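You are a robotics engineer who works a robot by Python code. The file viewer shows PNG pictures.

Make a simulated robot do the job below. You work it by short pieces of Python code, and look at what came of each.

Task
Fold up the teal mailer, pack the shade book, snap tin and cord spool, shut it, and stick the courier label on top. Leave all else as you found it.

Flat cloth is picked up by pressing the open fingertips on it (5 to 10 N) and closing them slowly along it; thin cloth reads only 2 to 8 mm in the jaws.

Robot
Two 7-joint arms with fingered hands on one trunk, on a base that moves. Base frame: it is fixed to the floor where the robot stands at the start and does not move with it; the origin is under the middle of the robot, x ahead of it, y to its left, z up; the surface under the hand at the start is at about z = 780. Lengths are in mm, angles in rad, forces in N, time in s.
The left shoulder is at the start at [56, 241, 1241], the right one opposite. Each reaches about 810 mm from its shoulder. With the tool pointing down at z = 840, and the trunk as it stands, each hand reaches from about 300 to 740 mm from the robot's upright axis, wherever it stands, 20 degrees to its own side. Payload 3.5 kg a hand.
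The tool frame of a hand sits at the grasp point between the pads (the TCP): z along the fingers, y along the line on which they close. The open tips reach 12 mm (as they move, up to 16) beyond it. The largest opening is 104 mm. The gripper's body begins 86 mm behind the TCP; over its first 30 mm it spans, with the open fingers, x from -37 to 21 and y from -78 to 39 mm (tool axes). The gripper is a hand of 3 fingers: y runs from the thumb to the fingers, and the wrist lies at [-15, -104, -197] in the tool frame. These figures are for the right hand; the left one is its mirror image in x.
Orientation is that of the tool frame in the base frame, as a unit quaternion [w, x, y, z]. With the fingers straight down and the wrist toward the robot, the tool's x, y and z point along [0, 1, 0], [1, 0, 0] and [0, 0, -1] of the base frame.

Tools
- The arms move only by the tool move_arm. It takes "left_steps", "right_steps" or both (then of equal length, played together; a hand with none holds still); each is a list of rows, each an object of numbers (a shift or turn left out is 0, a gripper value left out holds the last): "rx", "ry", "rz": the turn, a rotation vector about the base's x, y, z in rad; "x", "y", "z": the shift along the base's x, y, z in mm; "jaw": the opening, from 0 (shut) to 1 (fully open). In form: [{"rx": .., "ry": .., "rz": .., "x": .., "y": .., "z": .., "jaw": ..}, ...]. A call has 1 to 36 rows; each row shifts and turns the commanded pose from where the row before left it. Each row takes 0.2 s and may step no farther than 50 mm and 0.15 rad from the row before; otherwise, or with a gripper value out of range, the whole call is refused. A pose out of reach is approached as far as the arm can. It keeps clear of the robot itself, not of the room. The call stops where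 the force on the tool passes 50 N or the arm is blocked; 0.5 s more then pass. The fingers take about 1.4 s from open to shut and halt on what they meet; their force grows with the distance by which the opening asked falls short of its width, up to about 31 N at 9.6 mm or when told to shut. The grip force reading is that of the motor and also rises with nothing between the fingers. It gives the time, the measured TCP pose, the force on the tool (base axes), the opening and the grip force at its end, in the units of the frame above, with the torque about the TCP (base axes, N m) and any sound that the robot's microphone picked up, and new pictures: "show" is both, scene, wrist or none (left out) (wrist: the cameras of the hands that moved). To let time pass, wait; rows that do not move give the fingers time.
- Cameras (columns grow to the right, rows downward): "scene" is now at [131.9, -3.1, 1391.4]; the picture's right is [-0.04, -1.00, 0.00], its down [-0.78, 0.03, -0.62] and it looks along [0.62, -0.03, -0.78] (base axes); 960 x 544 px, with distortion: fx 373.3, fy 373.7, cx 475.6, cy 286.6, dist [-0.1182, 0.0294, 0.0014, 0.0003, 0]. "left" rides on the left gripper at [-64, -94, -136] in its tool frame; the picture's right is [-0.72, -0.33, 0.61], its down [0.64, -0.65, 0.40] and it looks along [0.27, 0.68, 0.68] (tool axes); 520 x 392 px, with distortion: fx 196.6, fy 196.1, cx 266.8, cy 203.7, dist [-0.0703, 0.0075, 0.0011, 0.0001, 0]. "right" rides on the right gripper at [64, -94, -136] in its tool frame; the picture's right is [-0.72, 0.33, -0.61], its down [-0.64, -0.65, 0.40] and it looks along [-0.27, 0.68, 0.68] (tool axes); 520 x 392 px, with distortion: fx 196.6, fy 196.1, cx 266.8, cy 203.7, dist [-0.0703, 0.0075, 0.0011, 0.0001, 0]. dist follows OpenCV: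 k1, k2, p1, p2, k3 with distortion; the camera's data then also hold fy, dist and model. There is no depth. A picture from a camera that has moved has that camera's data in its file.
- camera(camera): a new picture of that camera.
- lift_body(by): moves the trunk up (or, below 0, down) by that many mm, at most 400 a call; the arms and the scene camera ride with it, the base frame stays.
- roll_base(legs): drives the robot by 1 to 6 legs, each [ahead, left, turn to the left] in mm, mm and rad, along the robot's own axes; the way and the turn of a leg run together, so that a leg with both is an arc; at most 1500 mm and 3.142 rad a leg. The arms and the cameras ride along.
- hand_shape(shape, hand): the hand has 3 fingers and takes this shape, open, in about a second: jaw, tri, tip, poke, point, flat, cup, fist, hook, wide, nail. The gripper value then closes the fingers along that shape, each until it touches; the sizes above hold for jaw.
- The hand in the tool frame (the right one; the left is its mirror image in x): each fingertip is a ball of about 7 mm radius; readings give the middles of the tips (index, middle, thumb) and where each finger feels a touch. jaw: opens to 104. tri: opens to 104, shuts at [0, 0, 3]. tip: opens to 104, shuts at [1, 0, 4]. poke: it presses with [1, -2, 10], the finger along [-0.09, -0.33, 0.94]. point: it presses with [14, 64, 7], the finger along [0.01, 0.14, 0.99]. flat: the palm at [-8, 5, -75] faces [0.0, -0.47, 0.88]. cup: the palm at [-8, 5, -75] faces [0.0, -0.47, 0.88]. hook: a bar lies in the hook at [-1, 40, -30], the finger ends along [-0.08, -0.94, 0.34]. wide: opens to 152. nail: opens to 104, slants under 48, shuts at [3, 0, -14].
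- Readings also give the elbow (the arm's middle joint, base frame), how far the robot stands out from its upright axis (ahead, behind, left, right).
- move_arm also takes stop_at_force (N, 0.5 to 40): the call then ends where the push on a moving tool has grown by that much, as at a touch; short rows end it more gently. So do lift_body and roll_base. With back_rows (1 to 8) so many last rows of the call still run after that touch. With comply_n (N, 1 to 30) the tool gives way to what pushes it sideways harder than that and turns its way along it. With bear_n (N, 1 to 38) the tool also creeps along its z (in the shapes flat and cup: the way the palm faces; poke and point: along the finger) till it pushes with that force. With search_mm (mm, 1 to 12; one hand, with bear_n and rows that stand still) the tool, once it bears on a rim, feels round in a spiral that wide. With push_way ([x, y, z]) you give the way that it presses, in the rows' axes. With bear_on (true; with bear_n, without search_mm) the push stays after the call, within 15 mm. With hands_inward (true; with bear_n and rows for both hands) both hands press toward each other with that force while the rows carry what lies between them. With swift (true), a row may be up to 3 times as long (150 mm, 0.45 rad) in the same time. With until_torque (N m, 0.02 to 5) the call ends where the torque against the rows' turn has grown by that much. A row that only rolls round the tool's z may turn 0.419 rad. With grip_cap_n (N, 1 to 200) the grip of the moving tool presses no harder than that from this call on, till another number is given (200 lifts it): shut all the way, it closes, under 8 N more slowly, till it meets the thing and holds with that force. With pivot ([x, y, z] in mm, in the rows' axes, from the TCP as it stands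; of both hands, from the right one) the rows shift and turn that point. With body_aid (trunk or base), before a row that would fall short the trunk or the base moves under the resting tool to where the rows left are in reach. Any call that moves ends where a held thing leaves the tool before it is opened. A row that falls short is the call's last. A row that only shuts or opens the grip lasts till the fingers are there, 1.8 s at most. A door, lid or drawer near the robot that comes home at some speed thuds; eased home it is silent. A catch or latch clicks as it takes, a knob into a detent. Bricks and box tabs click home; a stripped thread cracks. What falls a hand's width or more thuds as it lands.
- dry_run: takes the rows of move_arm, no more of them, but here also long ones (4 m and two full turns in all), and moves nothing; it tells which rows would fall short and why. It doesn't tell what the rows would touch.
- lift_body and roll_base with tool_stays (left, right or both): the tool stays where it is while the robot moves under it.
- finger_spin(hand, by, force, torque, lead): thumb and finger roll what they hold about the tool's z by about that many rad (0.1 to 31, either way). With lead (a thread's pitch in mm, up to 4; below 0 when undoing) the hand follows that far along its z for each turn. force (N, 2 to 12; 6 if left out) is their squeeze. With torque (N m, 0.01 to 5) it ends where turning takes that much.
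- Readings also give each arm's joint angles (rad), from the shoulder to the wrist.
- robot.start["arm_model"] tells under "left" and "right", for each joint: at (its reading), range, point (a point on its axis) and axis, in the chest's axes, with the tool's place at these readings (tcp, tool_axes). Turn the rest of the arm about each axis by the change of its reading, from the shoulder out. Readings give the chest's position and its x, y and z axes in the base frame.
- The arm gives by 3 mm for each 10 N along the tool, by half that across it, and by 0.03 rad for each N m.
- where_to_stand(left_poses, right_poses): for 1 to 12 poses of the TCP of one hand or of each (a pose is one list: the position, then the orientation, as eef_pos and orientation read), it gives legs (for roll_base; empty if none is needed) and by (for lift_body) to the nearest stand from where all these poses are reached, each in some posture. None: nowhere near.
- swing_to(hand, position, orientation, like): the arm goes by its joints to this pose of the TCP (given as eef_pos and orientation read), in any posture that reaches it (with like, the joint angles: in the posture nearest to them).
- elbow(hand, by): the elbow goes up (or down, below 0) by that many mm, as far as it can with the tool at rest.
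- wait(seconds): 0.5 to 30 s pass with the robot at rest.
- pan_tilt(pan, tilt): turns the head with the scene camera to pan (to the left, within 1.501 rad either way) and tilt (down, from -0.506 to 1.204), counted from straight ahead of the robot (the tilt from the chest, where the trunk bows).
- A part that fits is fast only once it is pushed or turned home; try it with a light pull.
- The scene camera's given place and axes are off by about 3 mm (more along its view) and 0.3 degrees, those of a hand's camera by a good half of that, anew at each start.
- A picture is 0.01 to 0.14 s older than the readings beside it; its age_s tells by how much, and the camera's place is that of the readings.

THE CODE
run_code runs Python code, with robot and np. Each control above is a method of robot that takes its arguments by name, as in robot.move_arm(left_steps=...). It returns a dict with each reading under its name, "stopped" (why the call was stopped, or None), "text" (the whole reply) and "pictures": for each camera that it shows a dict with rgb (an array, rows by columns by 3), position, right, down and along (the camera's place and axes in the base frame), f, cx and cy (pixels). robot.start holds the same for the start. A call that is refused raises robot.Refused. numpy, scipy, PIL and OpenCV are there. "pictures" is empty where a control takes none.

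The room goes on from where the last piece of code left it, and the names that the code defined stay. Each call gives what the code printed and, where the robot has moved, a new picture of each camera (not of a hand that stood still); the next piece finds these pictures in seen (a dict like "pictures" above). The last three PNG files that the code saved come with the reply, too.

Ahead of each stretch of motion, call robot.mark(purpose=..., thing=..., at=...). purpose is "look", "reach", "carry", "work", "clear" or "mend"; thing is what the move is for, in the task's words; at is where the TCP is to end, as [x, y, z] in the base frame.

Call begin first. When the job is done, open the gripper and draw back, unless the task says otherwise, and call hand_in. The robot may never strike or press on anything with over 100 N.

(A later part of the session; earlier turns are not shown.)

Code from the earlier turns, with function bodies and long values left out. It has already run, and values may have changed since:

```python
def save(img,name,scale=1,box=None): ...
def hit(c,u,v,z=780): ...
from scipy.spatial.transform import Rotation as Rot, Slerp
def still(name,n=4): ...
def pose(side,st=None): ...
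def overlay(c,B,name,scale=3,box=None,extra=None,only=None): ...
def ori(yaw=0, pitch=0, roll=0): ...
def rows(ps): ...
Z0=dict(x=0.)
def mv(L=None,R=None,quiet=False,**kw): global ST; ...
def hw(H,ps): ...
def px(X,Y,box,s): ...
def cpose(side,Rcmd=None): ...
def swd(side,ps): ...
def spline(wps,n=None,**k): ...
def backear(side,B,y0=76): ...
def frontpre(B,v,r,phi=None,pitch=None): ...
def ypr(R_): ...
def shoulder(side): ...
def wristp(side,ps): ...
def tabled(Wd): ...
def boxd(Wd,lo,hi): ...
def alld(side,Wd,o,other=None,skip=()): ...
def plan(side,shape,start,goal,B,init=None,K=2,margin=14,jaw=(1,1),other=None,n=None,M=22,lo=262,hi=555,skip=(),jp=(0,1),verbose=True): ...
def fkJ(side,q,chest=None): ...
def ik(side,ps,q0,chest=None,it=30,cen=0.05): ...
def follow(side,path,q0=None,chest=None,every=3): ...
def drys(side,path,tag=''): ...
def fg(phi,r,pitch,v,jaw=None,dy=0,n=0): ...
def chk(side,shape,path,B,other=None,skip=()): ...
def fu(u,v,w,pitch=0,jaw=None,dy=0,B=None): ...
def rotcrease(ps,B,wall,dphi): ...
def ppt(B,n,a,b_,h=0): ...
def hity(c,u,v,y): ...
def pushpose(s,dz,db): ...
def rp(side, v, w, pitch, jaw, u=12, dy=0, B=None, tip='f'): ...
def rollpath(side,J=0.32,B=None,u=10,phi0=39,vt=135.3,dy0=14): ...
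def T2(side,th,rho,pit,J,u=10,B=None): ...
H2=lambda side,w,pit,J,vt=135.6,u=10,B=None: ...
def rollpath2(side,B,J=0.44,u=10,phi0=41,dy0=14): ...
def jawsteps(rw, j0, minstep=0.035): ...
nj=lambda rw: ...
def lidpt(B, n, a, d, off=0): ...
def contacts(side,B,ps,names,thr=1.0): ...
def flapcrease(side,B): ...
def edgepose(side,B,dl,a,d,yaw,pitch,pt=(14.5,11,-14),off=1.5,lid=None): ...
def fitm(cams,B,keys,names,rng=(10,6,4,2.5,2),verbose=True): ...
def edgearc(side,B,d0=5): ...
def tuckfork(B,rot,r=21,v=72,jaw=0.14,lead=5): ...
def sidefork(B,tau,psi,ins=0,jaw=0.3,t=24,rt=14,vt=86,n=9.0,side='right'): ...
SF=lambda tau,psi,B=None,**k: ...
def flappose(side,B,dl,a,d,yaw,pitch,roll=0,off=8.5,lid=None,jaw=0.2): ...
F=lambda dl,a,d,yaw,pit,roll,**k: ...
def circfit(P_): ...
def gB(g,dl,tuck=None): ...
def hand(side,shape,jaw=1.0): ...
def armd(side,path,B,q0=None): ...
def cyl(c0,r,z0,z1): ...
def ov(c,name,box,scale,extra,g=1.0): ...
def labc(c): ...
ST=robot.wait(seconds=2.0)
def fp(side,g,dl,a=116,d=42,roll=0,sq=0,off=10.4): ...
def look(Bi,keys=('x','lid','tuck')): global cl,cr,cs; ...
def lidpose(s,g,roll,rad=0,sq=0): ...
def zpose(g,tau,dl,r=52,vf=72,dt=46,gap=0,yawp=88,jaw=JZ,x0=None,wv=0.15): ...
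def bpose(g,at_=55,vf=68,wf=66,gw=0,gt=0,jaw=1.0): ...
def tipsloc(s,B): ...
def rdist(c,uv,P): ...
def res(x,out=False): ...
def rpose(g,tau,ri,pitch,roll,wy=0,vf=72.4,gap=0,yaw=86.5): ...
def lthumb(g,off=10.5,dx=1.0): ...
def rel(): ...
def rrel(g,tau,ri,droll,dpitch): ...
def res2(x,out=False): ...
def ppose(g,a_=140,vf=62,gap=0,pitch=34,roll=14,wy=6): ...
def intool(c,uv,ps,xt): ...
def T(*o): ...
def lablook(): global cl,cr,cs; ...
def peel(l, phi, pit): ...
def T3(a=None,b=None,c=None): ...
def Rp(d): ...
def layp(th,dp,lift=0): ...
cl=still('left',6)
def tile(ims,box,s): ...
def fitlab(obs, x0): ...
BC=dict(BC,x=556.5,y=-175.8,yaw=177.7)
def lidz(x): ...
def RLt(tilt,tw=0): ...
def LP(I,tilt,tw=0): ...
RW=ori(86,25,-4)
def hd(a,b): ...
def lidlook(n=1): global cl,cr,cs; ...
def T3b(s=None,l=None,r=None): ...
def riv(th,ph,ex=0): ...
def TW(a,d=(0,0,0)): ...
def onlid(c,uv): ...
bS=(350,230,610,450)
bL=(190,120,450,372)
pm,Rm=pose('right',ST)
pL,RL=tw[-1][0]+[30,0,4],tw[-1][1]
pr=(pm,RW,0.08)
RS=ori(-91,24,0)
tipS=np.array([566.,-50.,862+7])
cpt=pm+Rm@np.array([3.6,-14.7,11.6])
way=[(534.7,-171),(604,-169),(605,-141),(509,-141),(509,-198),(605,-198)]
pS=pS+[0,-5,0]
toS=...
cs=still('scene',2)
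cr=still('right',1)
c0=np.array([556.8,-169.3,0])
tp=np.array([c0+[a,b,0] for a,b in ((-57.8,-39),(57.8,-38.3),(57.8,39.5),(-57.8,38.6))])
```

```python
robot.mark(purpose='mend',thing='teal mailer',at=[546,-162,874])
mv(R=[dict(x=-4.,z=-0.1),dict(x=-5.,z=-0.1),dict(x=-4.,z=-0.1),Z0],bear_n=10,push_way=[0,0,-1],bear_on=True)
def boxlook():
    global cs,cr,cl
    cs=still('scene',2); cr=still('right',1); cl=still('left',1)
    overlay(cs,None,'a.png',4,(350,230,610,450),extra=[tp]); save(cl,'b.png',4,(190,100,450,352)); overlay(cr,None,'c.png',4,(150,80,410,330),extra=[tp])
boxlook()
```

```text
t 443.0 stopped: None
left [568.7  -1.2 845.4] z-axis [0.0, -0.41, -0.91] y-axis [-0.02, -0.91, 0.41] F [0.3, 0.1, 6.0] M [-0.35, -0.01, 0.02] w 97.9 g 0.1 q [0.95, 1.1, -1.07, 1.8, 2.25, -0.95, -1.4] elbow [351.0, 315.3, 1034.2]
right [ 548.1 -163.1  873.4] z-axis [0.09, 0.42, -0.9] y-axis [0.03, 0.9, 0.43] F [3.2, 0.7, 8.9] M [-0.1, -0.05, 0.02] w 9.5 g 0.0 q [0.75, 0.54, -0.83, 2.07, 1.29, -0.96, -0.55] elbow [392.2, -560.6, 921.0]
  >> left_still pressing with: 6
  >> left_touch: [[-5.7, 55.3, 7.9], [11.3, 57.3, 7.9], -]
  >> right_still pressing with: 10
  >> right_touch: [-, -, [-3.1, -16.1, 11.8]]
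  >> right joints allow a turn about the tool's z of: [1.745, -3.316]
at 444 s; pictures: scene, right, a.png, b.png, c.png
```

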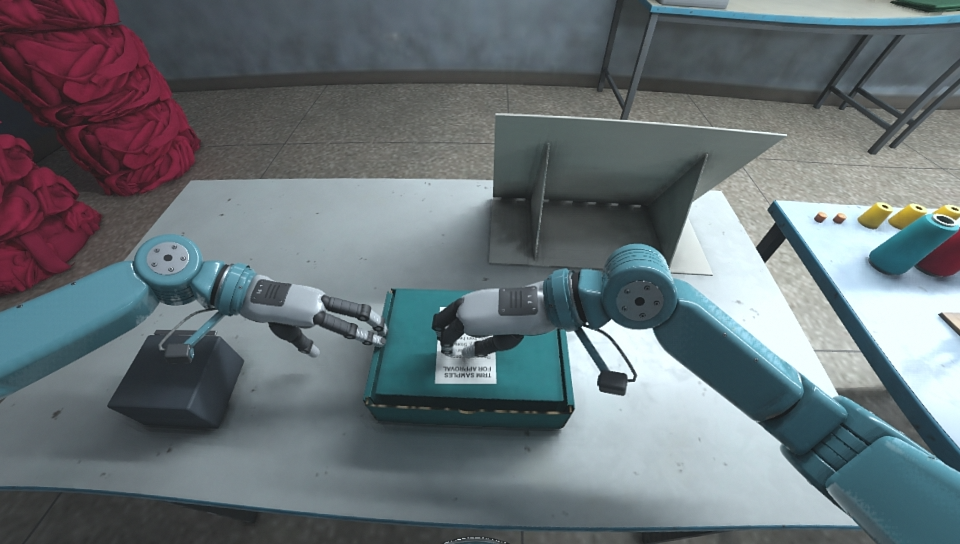

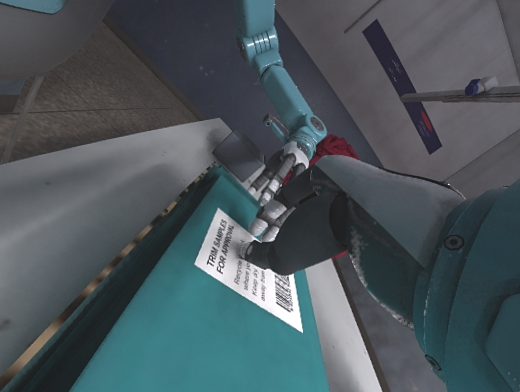

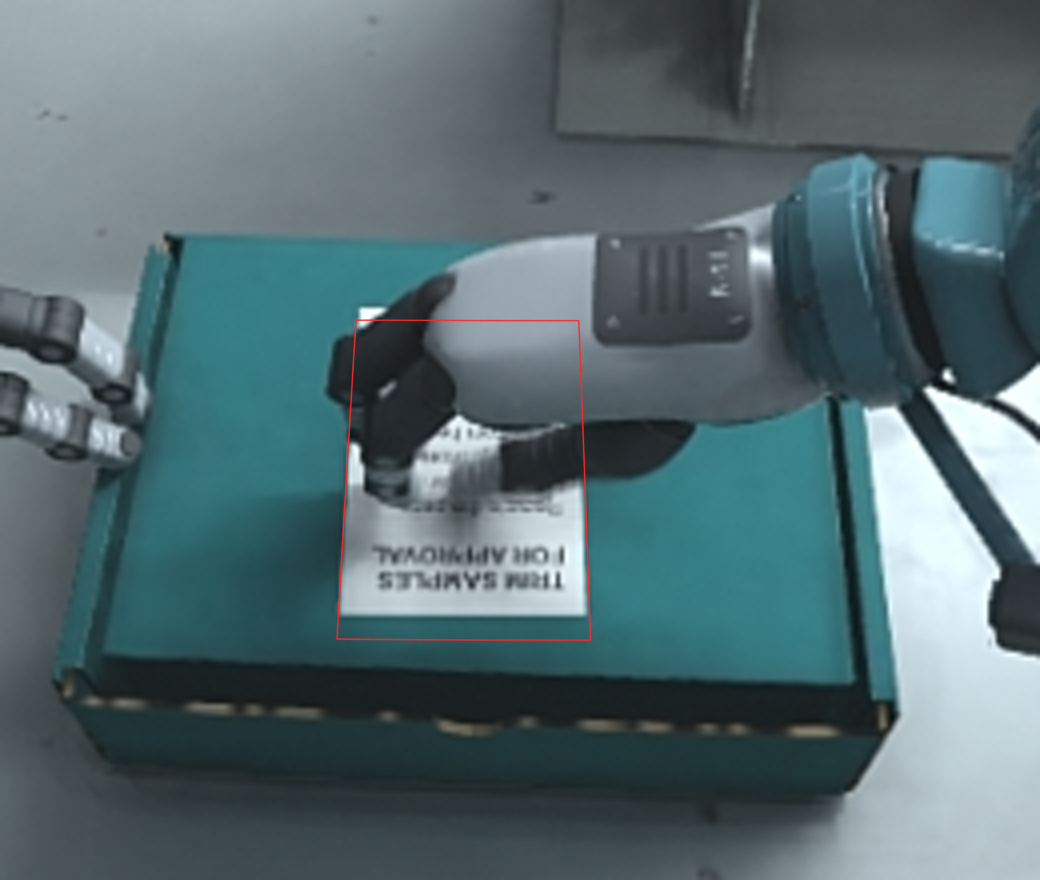

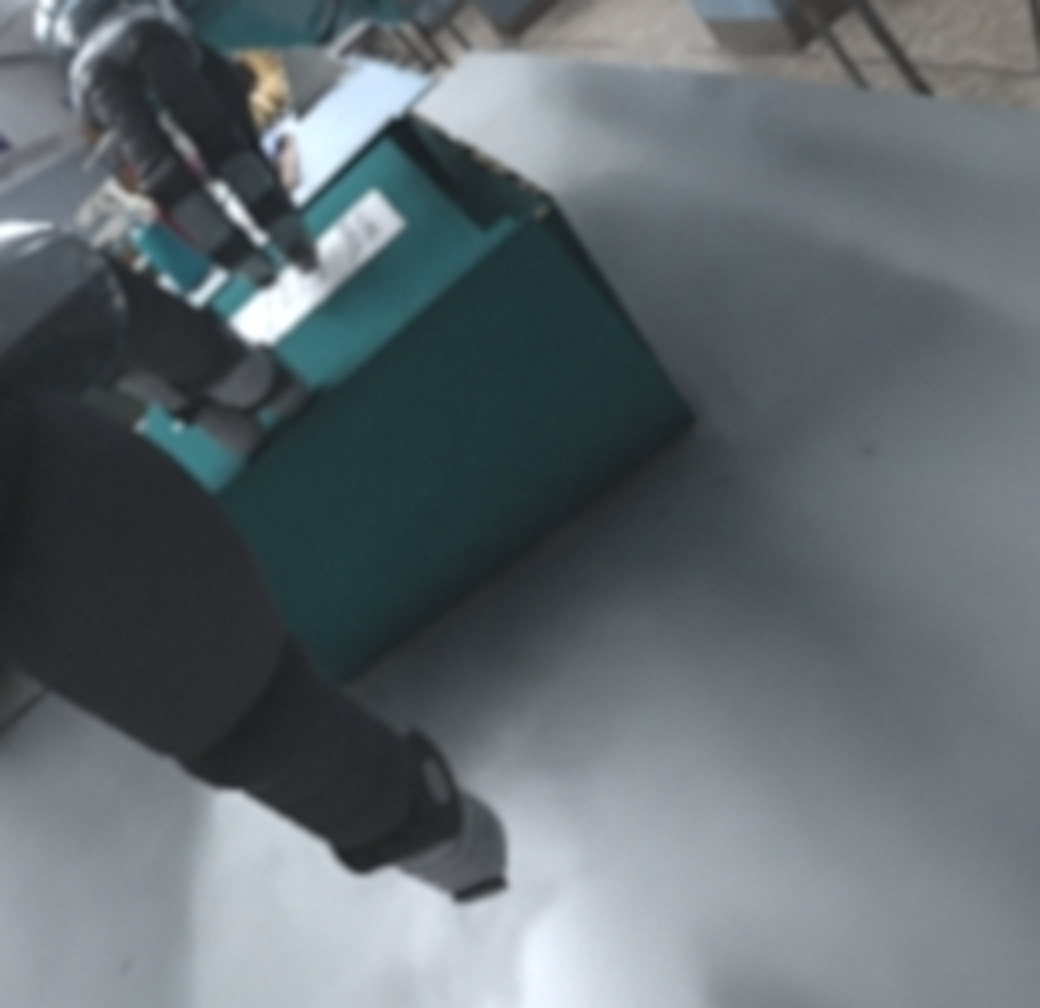

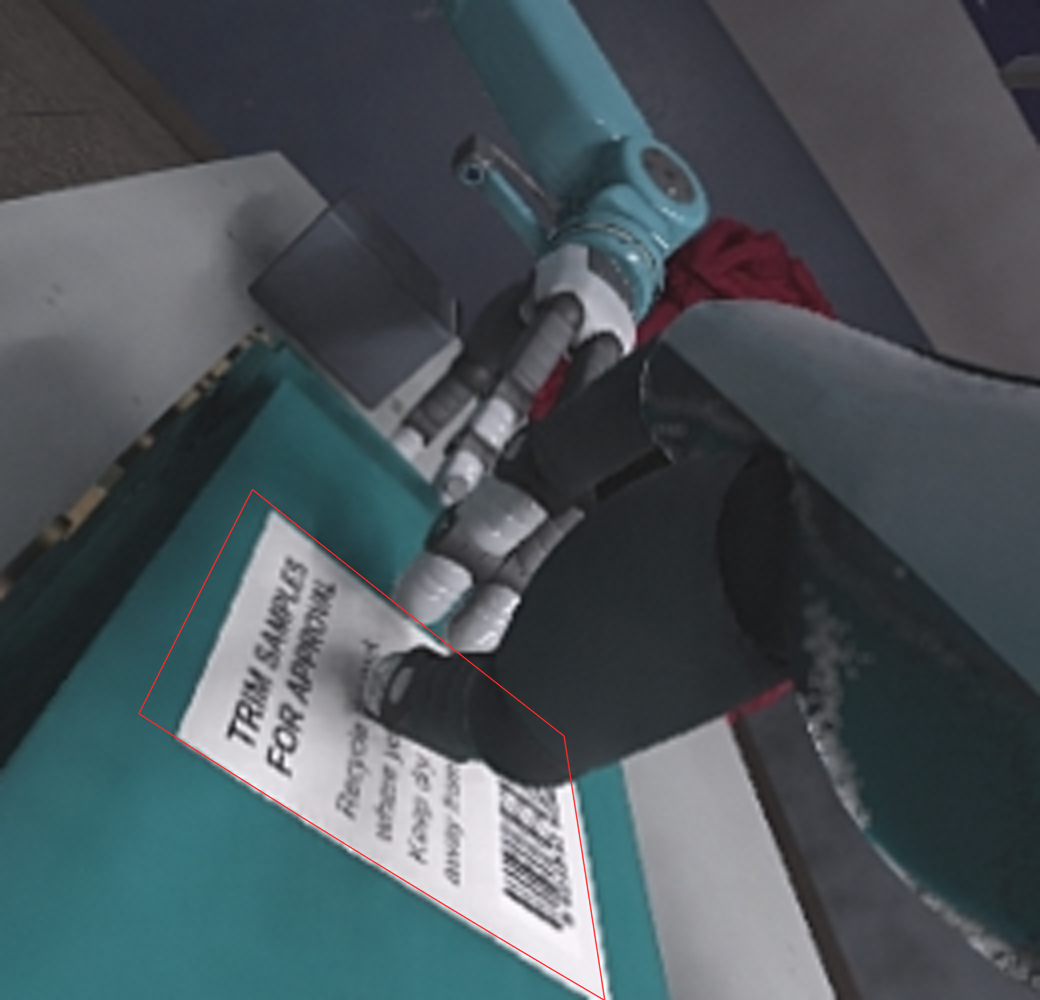

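```python
for uv in ((186,235),(300,238),(480,242)): print(hit(cs,*px(*uv,bS,4),860.5))
for uv in ((107,655),(853,683)): print(hit(cs,*px(*uv,bS,4),855))
pR,RR=cpose('right',RW); print(pR)
RU=ori(88,1,0)
pB=np.array([672.,-122.,857.5])
toB=spline([(pR,RW,0.08),(pR+[6,2,20],RW,0.1),(np.array([625.,-132.,893.]),ori(88,8,0),0.3),(pB+[0,0,22],RU,0.38),(pB,RU,0.38)])
BO=dict(BC,back=82.5,lid=BC['lid']+6.5)
lp=(pose('left',ST)[0],RS,1.0)
chk('right','jaw',toB,BO,other=hw(hand('left','jaw',1),lp)); armd('right',toB,BO); follow('right',toB)
push=[(pB+[-d,0,0],RU,0.38) for d in (0,4,8,12,16,20)]
chk('right','jaw',push,BO); chk('right','jaw',push,BC); print([hd(lp,p) for p in push])
print(robot.dry_run(right_steps=rows(toB))['text'][:400])
```

```text
[652.5 -64.8 860.5]
[ 651.3 -107.1  860.5]
[ 649.6 -172.8  860.5]
[493.2 -60.2 855. ]
[ 485.2 -287.7  855. ]
[ 544.2 -162.9  868.7]
lid:-3/345 lid:14/343 lid:18/361 lid:19/392 lid:20/430 back:17/471 back:11/497 back:6/500
arm [80, 85, 97, 115, 121, 86, 64, 62]
0 [0.74, 0.55, -0.84, 2.07, 1.28, -0.95, -0.55] err 0 elbow [ 388. -561.  919.]
3 [1.0, 0.39, -0.9, 1.86, 1.29, -1.17, -0.44] err 0 elbow [ 452. -516.  954.]
6 [1.27, 0.13, -1.02, 1.3, 1.32, -1.29, -0.59] err 0 elbow [ 505. -437. 1010.]
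7 [1.25, 0.13, -1.03, 1.28, 1.31, -1.26, -0.62] err 0 elbow [ 501. -437. 1003.]
back:6/500 back:2/496 back:-1/493 back:-5/489 back:-8/485 back:-7/482
lid:15/500 lid:11/496 lid:7/493 lid:3/489 lid:-1/485 back:-5/482
[72, 68, 64, 60, 57, 53]
every row is in reach
right fingertips at the last pose, as now bent (base frame): [[669.0, -111.0, 854.0], [686.0, -111.0, 854.0], [673.0, -134.0, 854.0]]
at 444 s; pictures: scene
```

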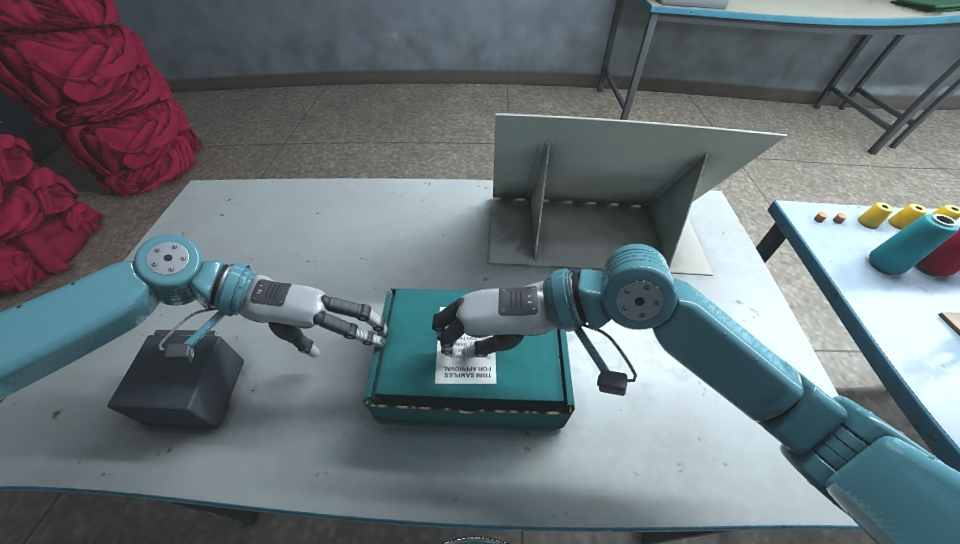

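```python
pR,RR=cpose('right',RW); print(pR)
toB=spline([(pR,RW,0.08),(pR+[6,2,22],RW,0.1),(np.array([625.,-132.,894.]),ori(88,8,0),0.3),(pB+[1,0,23],RU,0.38),(pB+[1,0,0],RU,0.38)],10)
rr=jawsteps(rows(toB),0.08)
t=robot.dry_run(right_steps=rr)['text']; print(t[:200]); assert t.startswith('every row')
robot.mark(purpose='mend',thing='teal mailer',at=[673,-122,857])
mv(R=rr)
boxlook()
```

```text
[ 544.2 -162.9  868.7]
every row is in reach
right fingertips at the last pose, as now bent (base frame): [[670.0, -111.0, 854.0], [687.0, -111.0, 854.0], [674.0, -134.0, 854.0]]
t 446.7 stopped: None
left [568.8  -1.3 845.2] z-axis [-0.01, -0.41, -0.91] y-axis [-0.02, -0.91, 0.41] F [-0.1, -1.7, 5.5] M [-0.26, -0.03, -0.06] w 97.5 g 0.0 q [0.95, 1.1, -1.07, 1.8, 2.25, -0.96, -1.4] elbow [349.3, 315.8, 1031.5]
right [ 676.1 -121.3  857.6] z-axis [-0.0, 0.02, -1.0] y-axis [0.03, 1.0, 0.02] F [-0.3, -0.8, -0.3] M [0.03, -0.01, -0.03] w 37.6 g 0.0 q [1.23, 0.11, -1.0, 1.26, 1.29, -1.28, -0.64] elbow [501.3, -433.8, 1001.5]
  >> left_still pressing with: 6
  >> left_touch: [[-6.2, 56.4, 8.6], [10.7, 56.8, 8.0], -]
  >> right joints allow a turn about the tool's z of: [2.618, -0.698]
at 447 s; pictures: scene, right, a.png, b.png, c.png
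```

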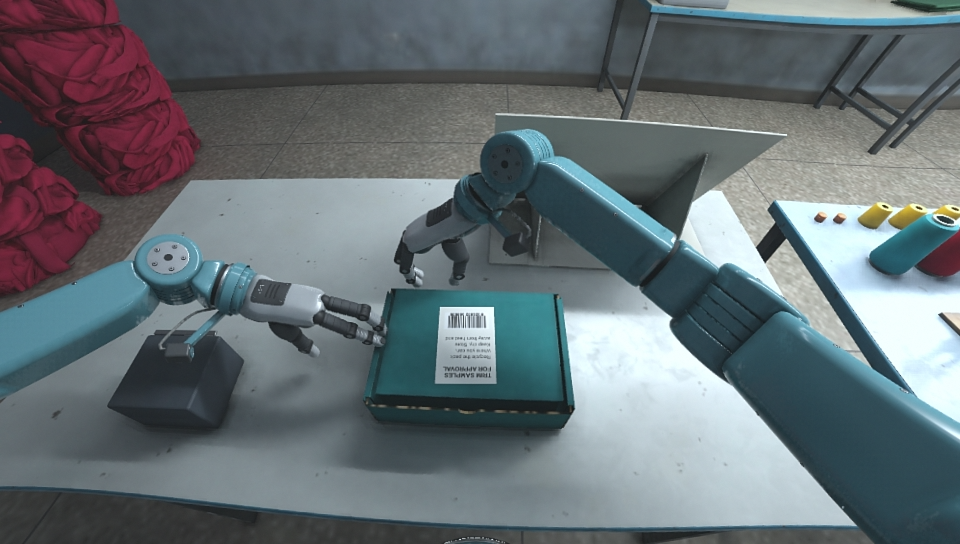

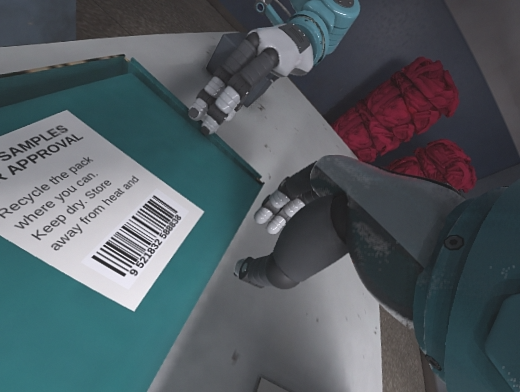

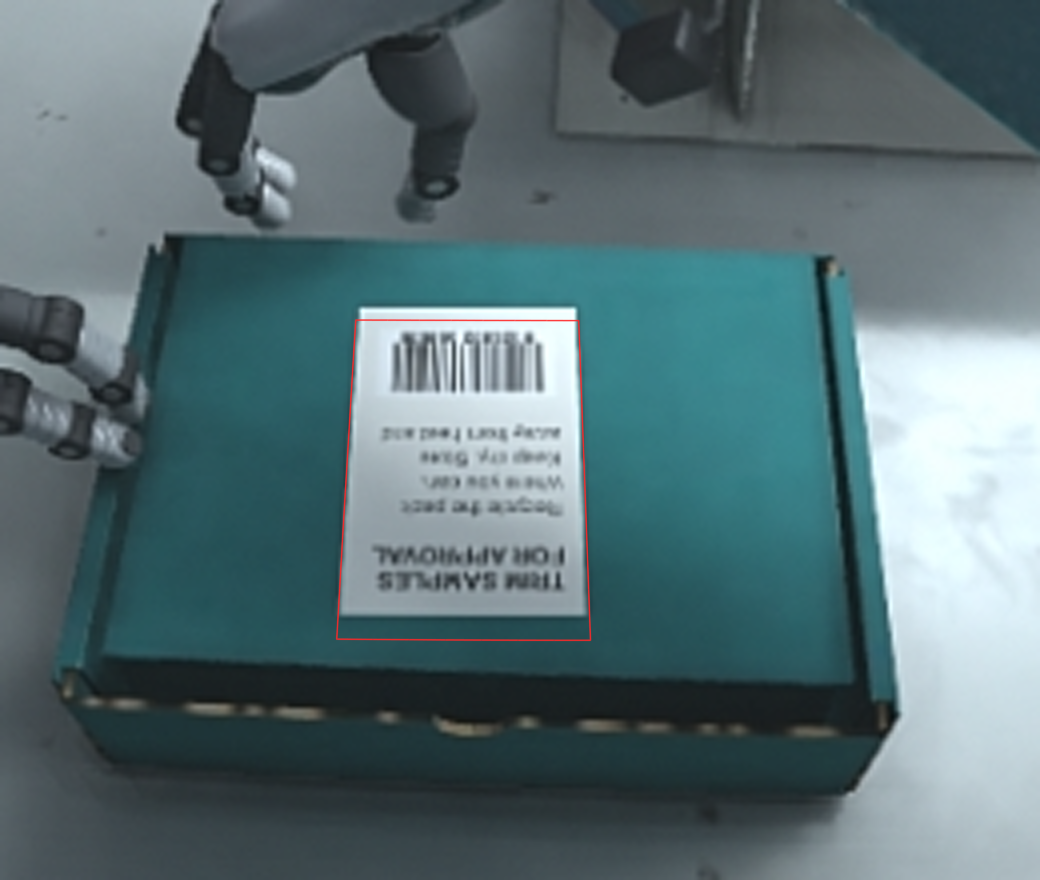

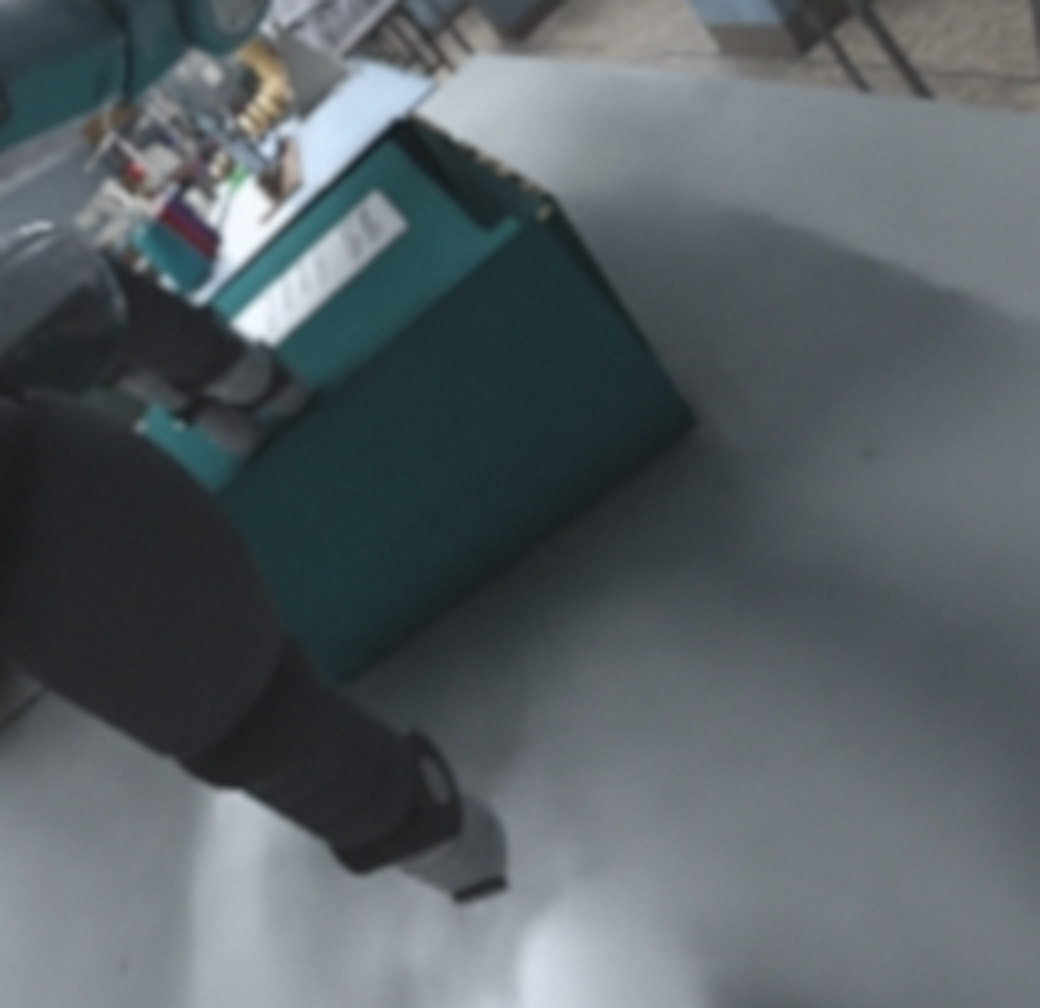

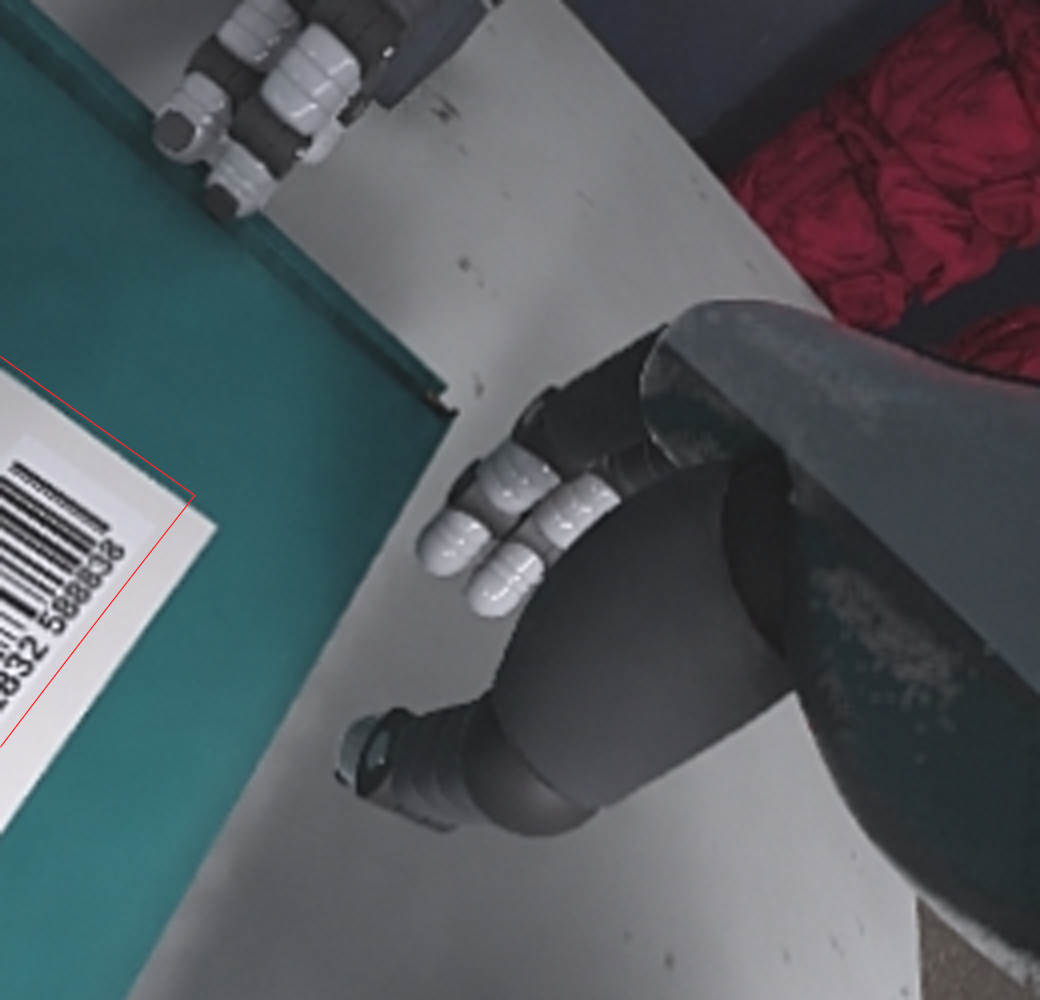

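```python
robot.mark(purpose='mend',thing='teal mailer',at=[653,-121,857])
mv(R=[dict(x=-5.),dict(x=-5.),dict(x=-4.),dict(x=-3.),dict(x=-3.),dict(x=-3.),dict(x=-2.)],stop_at_force=6)
print(ST['right_fingertips'])
boxlook()
for uv in ((186,235),(300,238),(480,242)): pass
```

```text
t 449.3 stopped: None
left [568.4  -1.7 846. ] z-axis [-0.01, -0.41, -0.91] y-axis [-0.02, -0.91, 0.41] F [-2.7, -0.3, 5.5] M [-0.32, -0.08, -0.15] w 96.2 g 0.0 q [0.95, 1.1, -1.07, 1.8, 2.25, -0.96, -1.4] elbow [349.3, 315.8, 1031.5]
right [ 653.  -122.6  858.5] z-axis [0.0, 0.02, -1.0] y-axis [0.04, 1.0, 0.02] F [4.9, -0.8, -0.7] M [-0.01, 0.01, -0.15] w 39.1 g 0.0 q [1.19, 0.16, -1.01, 1.41, 1.25, -1.29, -0.54] elbow [496.0, -444.8, 988.5]
  >> left_still pressing with: 6
  >> left_touch: [[-5.8, 56.0, 8.2], [11.0, 56.8, 8.0], -]
  >> right_touch: [[11.5, 28.8, 1.2], -, -]
  >> right joints allow a turn about the tool's z of: [2.793, -1.047]
[[6.6, 26.4, 3.9], [-11.3, 25.9, 4.0], [0.1, -28.3, 3.2]]
at 450 s; pictures: scene, right, a.png, b.png, c.png
```

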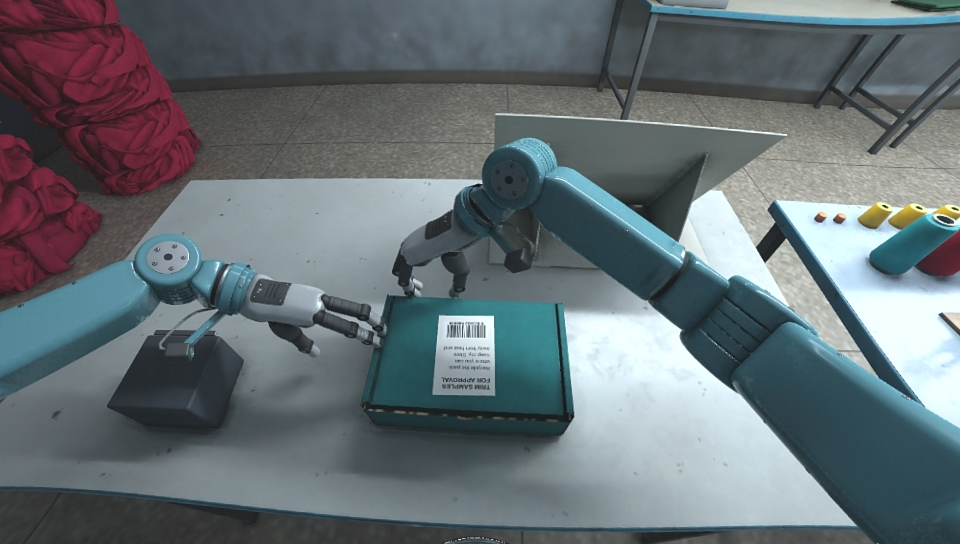

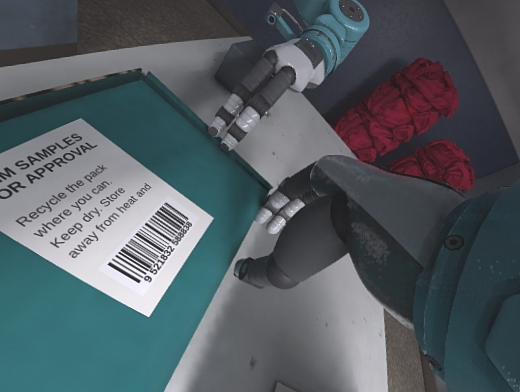

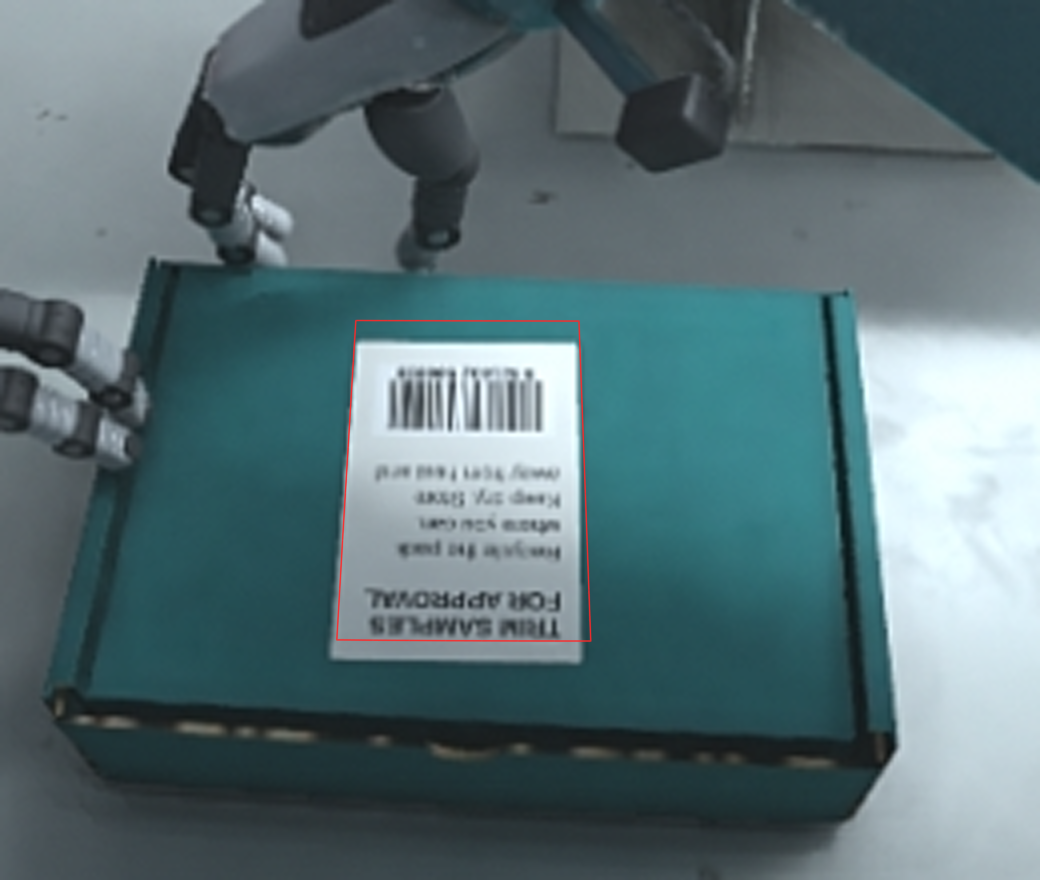

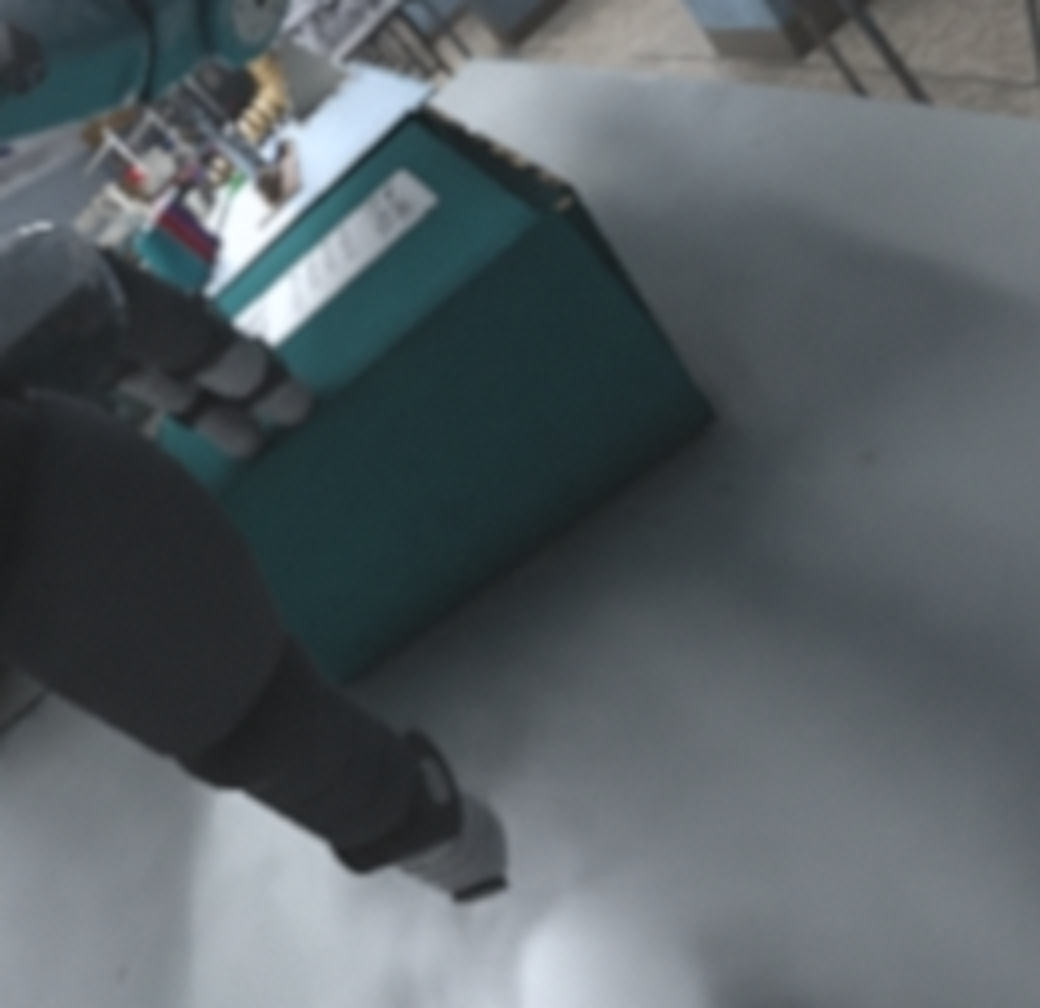

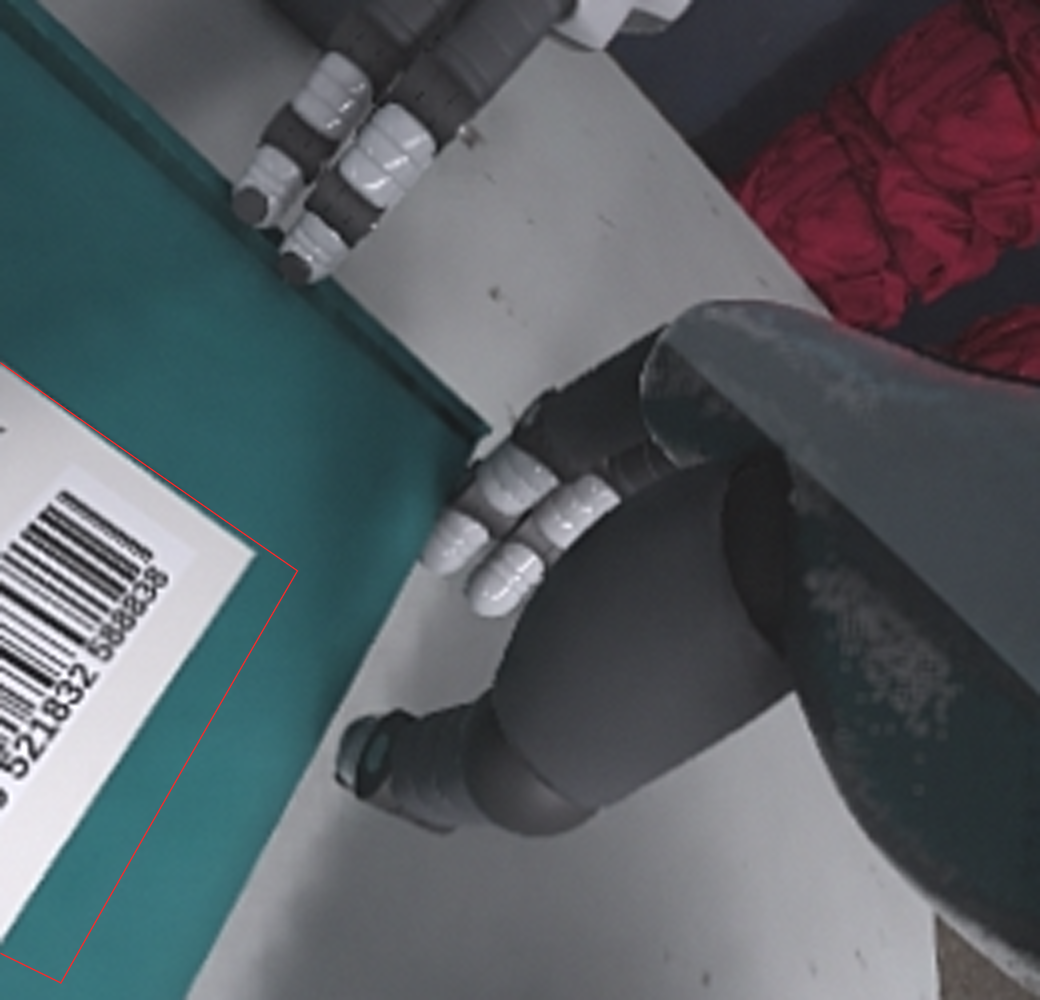

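```python
def lidz(x): return 855+(x-475)*0.041
K={k:onlid(cs,px(*uv,bS,4)) for k,uv in dict(nL=(331,659),nR=(582,663),fL=(358,342),fR=(577,344)).items()}
for k,v in K.items(): print(k,v)
Lc=np.mean(list(K.values()),0); ul=(K['fL']+K['fR']-K['nL']-K['nR']); ul/=np.linalg.norm(ul); print(Lc,ul)
BC=dict(BC,x=550.3,y=-174.8,yaw=177.0)
pR,RR=cpose('right',RU); print(pR)
def dabp(a,h): 
    p=Lc+a*ul; return np.array([p[0],p[1]+0.5,lidz(p[0])+13+h])
d1=spline([(pR,RU),(pR+[7,0,6],RU),(pR+[2,-6,30],RU),(dabp(40,0)+[14,10,18],RU),(dabp(40,4),RU)],9)
pL,RL=cpose('left',RS); print(pL)
outL=spline([(pL,RS),(pL+[0,4,22],RS),(np.array([555.,55.,945.]),ori(-80,14,0))],7); outL=[outL[0]]*2+outL
chk('right','jaw',[(p[0],p[1],0.38) for p in d1],BC); chk('left','jaw',[(p[0],p[1],1.0) for p in outL],BC)
print([hd((a[0],a[1],1.0),(b[0],b[1],0.38)) for a,b in zip(outL,d1)])
t=robot.dry_run(left_steps=rows(outL),right_steps=rows(d1))['text']; print(t[:400]); assert t.startswith('every row')
robot.mark(purpose='reach',thing='courier label',at=[float(v) for v in np.round(d1[-1][0])])
mv(L=rows(outL),R=rows(d1))
robot.mark(purpose='work',thing='courier label',at=[float(v) for v in np.round(dabp(40,0))])
mv(R=[dict(z=-3.),Z0,Z0,Z0,Z0],bear_n=12,push_way=[0,0,-1])
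print(ST['right_fingertips'])
tp=np.array([K[k] for k in ('nR','fR','fL','nL')]); boxlook()
```

```text
nL [ 492.7 -129.5  856.4]
nR [ 491.8 -205.6  856.4]
fL [ 605.5 -131.3  861. ]
fR [ 604.9 -206.8  861. ]
[ 548.7 -168.3  858.7] [ 1. -0.  0.]
[ 650.2 -121.7  857.6]
[569.2   0.8 844.2]
lid:-1/479 back:5/484 lid:10/480 lid:18/473 lid:17/463 lid:18/447 lid:19/430 lid:20/416 lid:12/406 lid:6/402
topM:-4/407 topM:-4/407 topM:-4/407 topM:6/404 outM:24/396 outM:39/383 outM:56/371 outM:72/360 obst:89/351 obst:88/347
[51, 57, 58, 57, 54, 52, 60, 76, 99, 113]
every row is in reach
left fingertips at the last pose, as now bent (base frame): [[557.0, 1.0, 953.0], [575.0, -3.0, 957.0], [544.0, 109.0, 930.0]]
right fingertips at the last pose, as now bent (base frame): [[584.0, -141.0, 874.0], [601.0, -143.0, 873.0], [588.0, -196.0, 873.0]]
t 456.0 stopped: None
left [555.6  51.9 945.7] z-axis [0.04, -0.24, -0.97] y-axis [0.16, -0.96, 0.24] F [-0.5, -0.1, -0.4] M [0.01, -0.01, -0.03] w 98.2 g 0.0 q [1.14, 1.38, -0.97, 2.08, 2.14, -0.99, -0.94] elbow [309.9, 351.2, 1101.7]
right [ 589.4 -169.2  877.7] z-axis [-0.0, 0.02, -1.0] y-axis [0.03, 1.0, 0.02] F [0.1, 0.0, -0.4] M [-0.02, 0.0, 0.06] w 37.8 g 0.0 q [1.11, 0.36, -0.98, 1.82, 1.25, -1.36, -0.35] elbow [473.8, -506.6, 976.2]
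  >> left joints allow a turn about the tool's z of: [2.793, -1.047]
  >> right joints allow a turn about the tool's z of: [1.571, -2.793]
t 457.4 stopped: None
left [553.3  51.9 946.5] z-axis [0.04, -0.24, -0.97] y-axis [0.16, -0.96, 0.24] F [-0.3, 0.4, 0.3] M [-0.03, 0.02, 0.0] w 98.2 g 0.1 q [1.13, 1.38, -0.98, 2.08, 2.14, -0.99, -0.94] elbow [309.9, 351.2, 1101.7]
right [ 588.2 -168.3  871.5] z-axis [0.0, 0.01, -1.0] y-axis [0.04, 1.0, 0.01] F [-0.3, -0.1, 11.1] M [-0.3, 0.08, 0.04] w 39.3 g 0.1 q [1.1, 0.36, -0.98, 1.81, 1.24, -1.35, -0.36] elbow [472.5, -508.6, 972.4]
  >> left_mean force: [-0.26, -0.04, -0.16]
  >> right_mean force: [-0.24, -0.63, 11.77]
  >> right_touch: [-, [-15.2, 25.1, 11.7], [4.3, -31.3, 12.4]]
  >> right joints allow a turn about the tool's z of: [1.571, -2.793]
[[5.7, 26.2, 3.1], [-10.8, 27.5, 4.1], [0.1, -28.3, 3.2]]
at 457 s; pictures: scene, right, left, a.png, b.png, c.png
```

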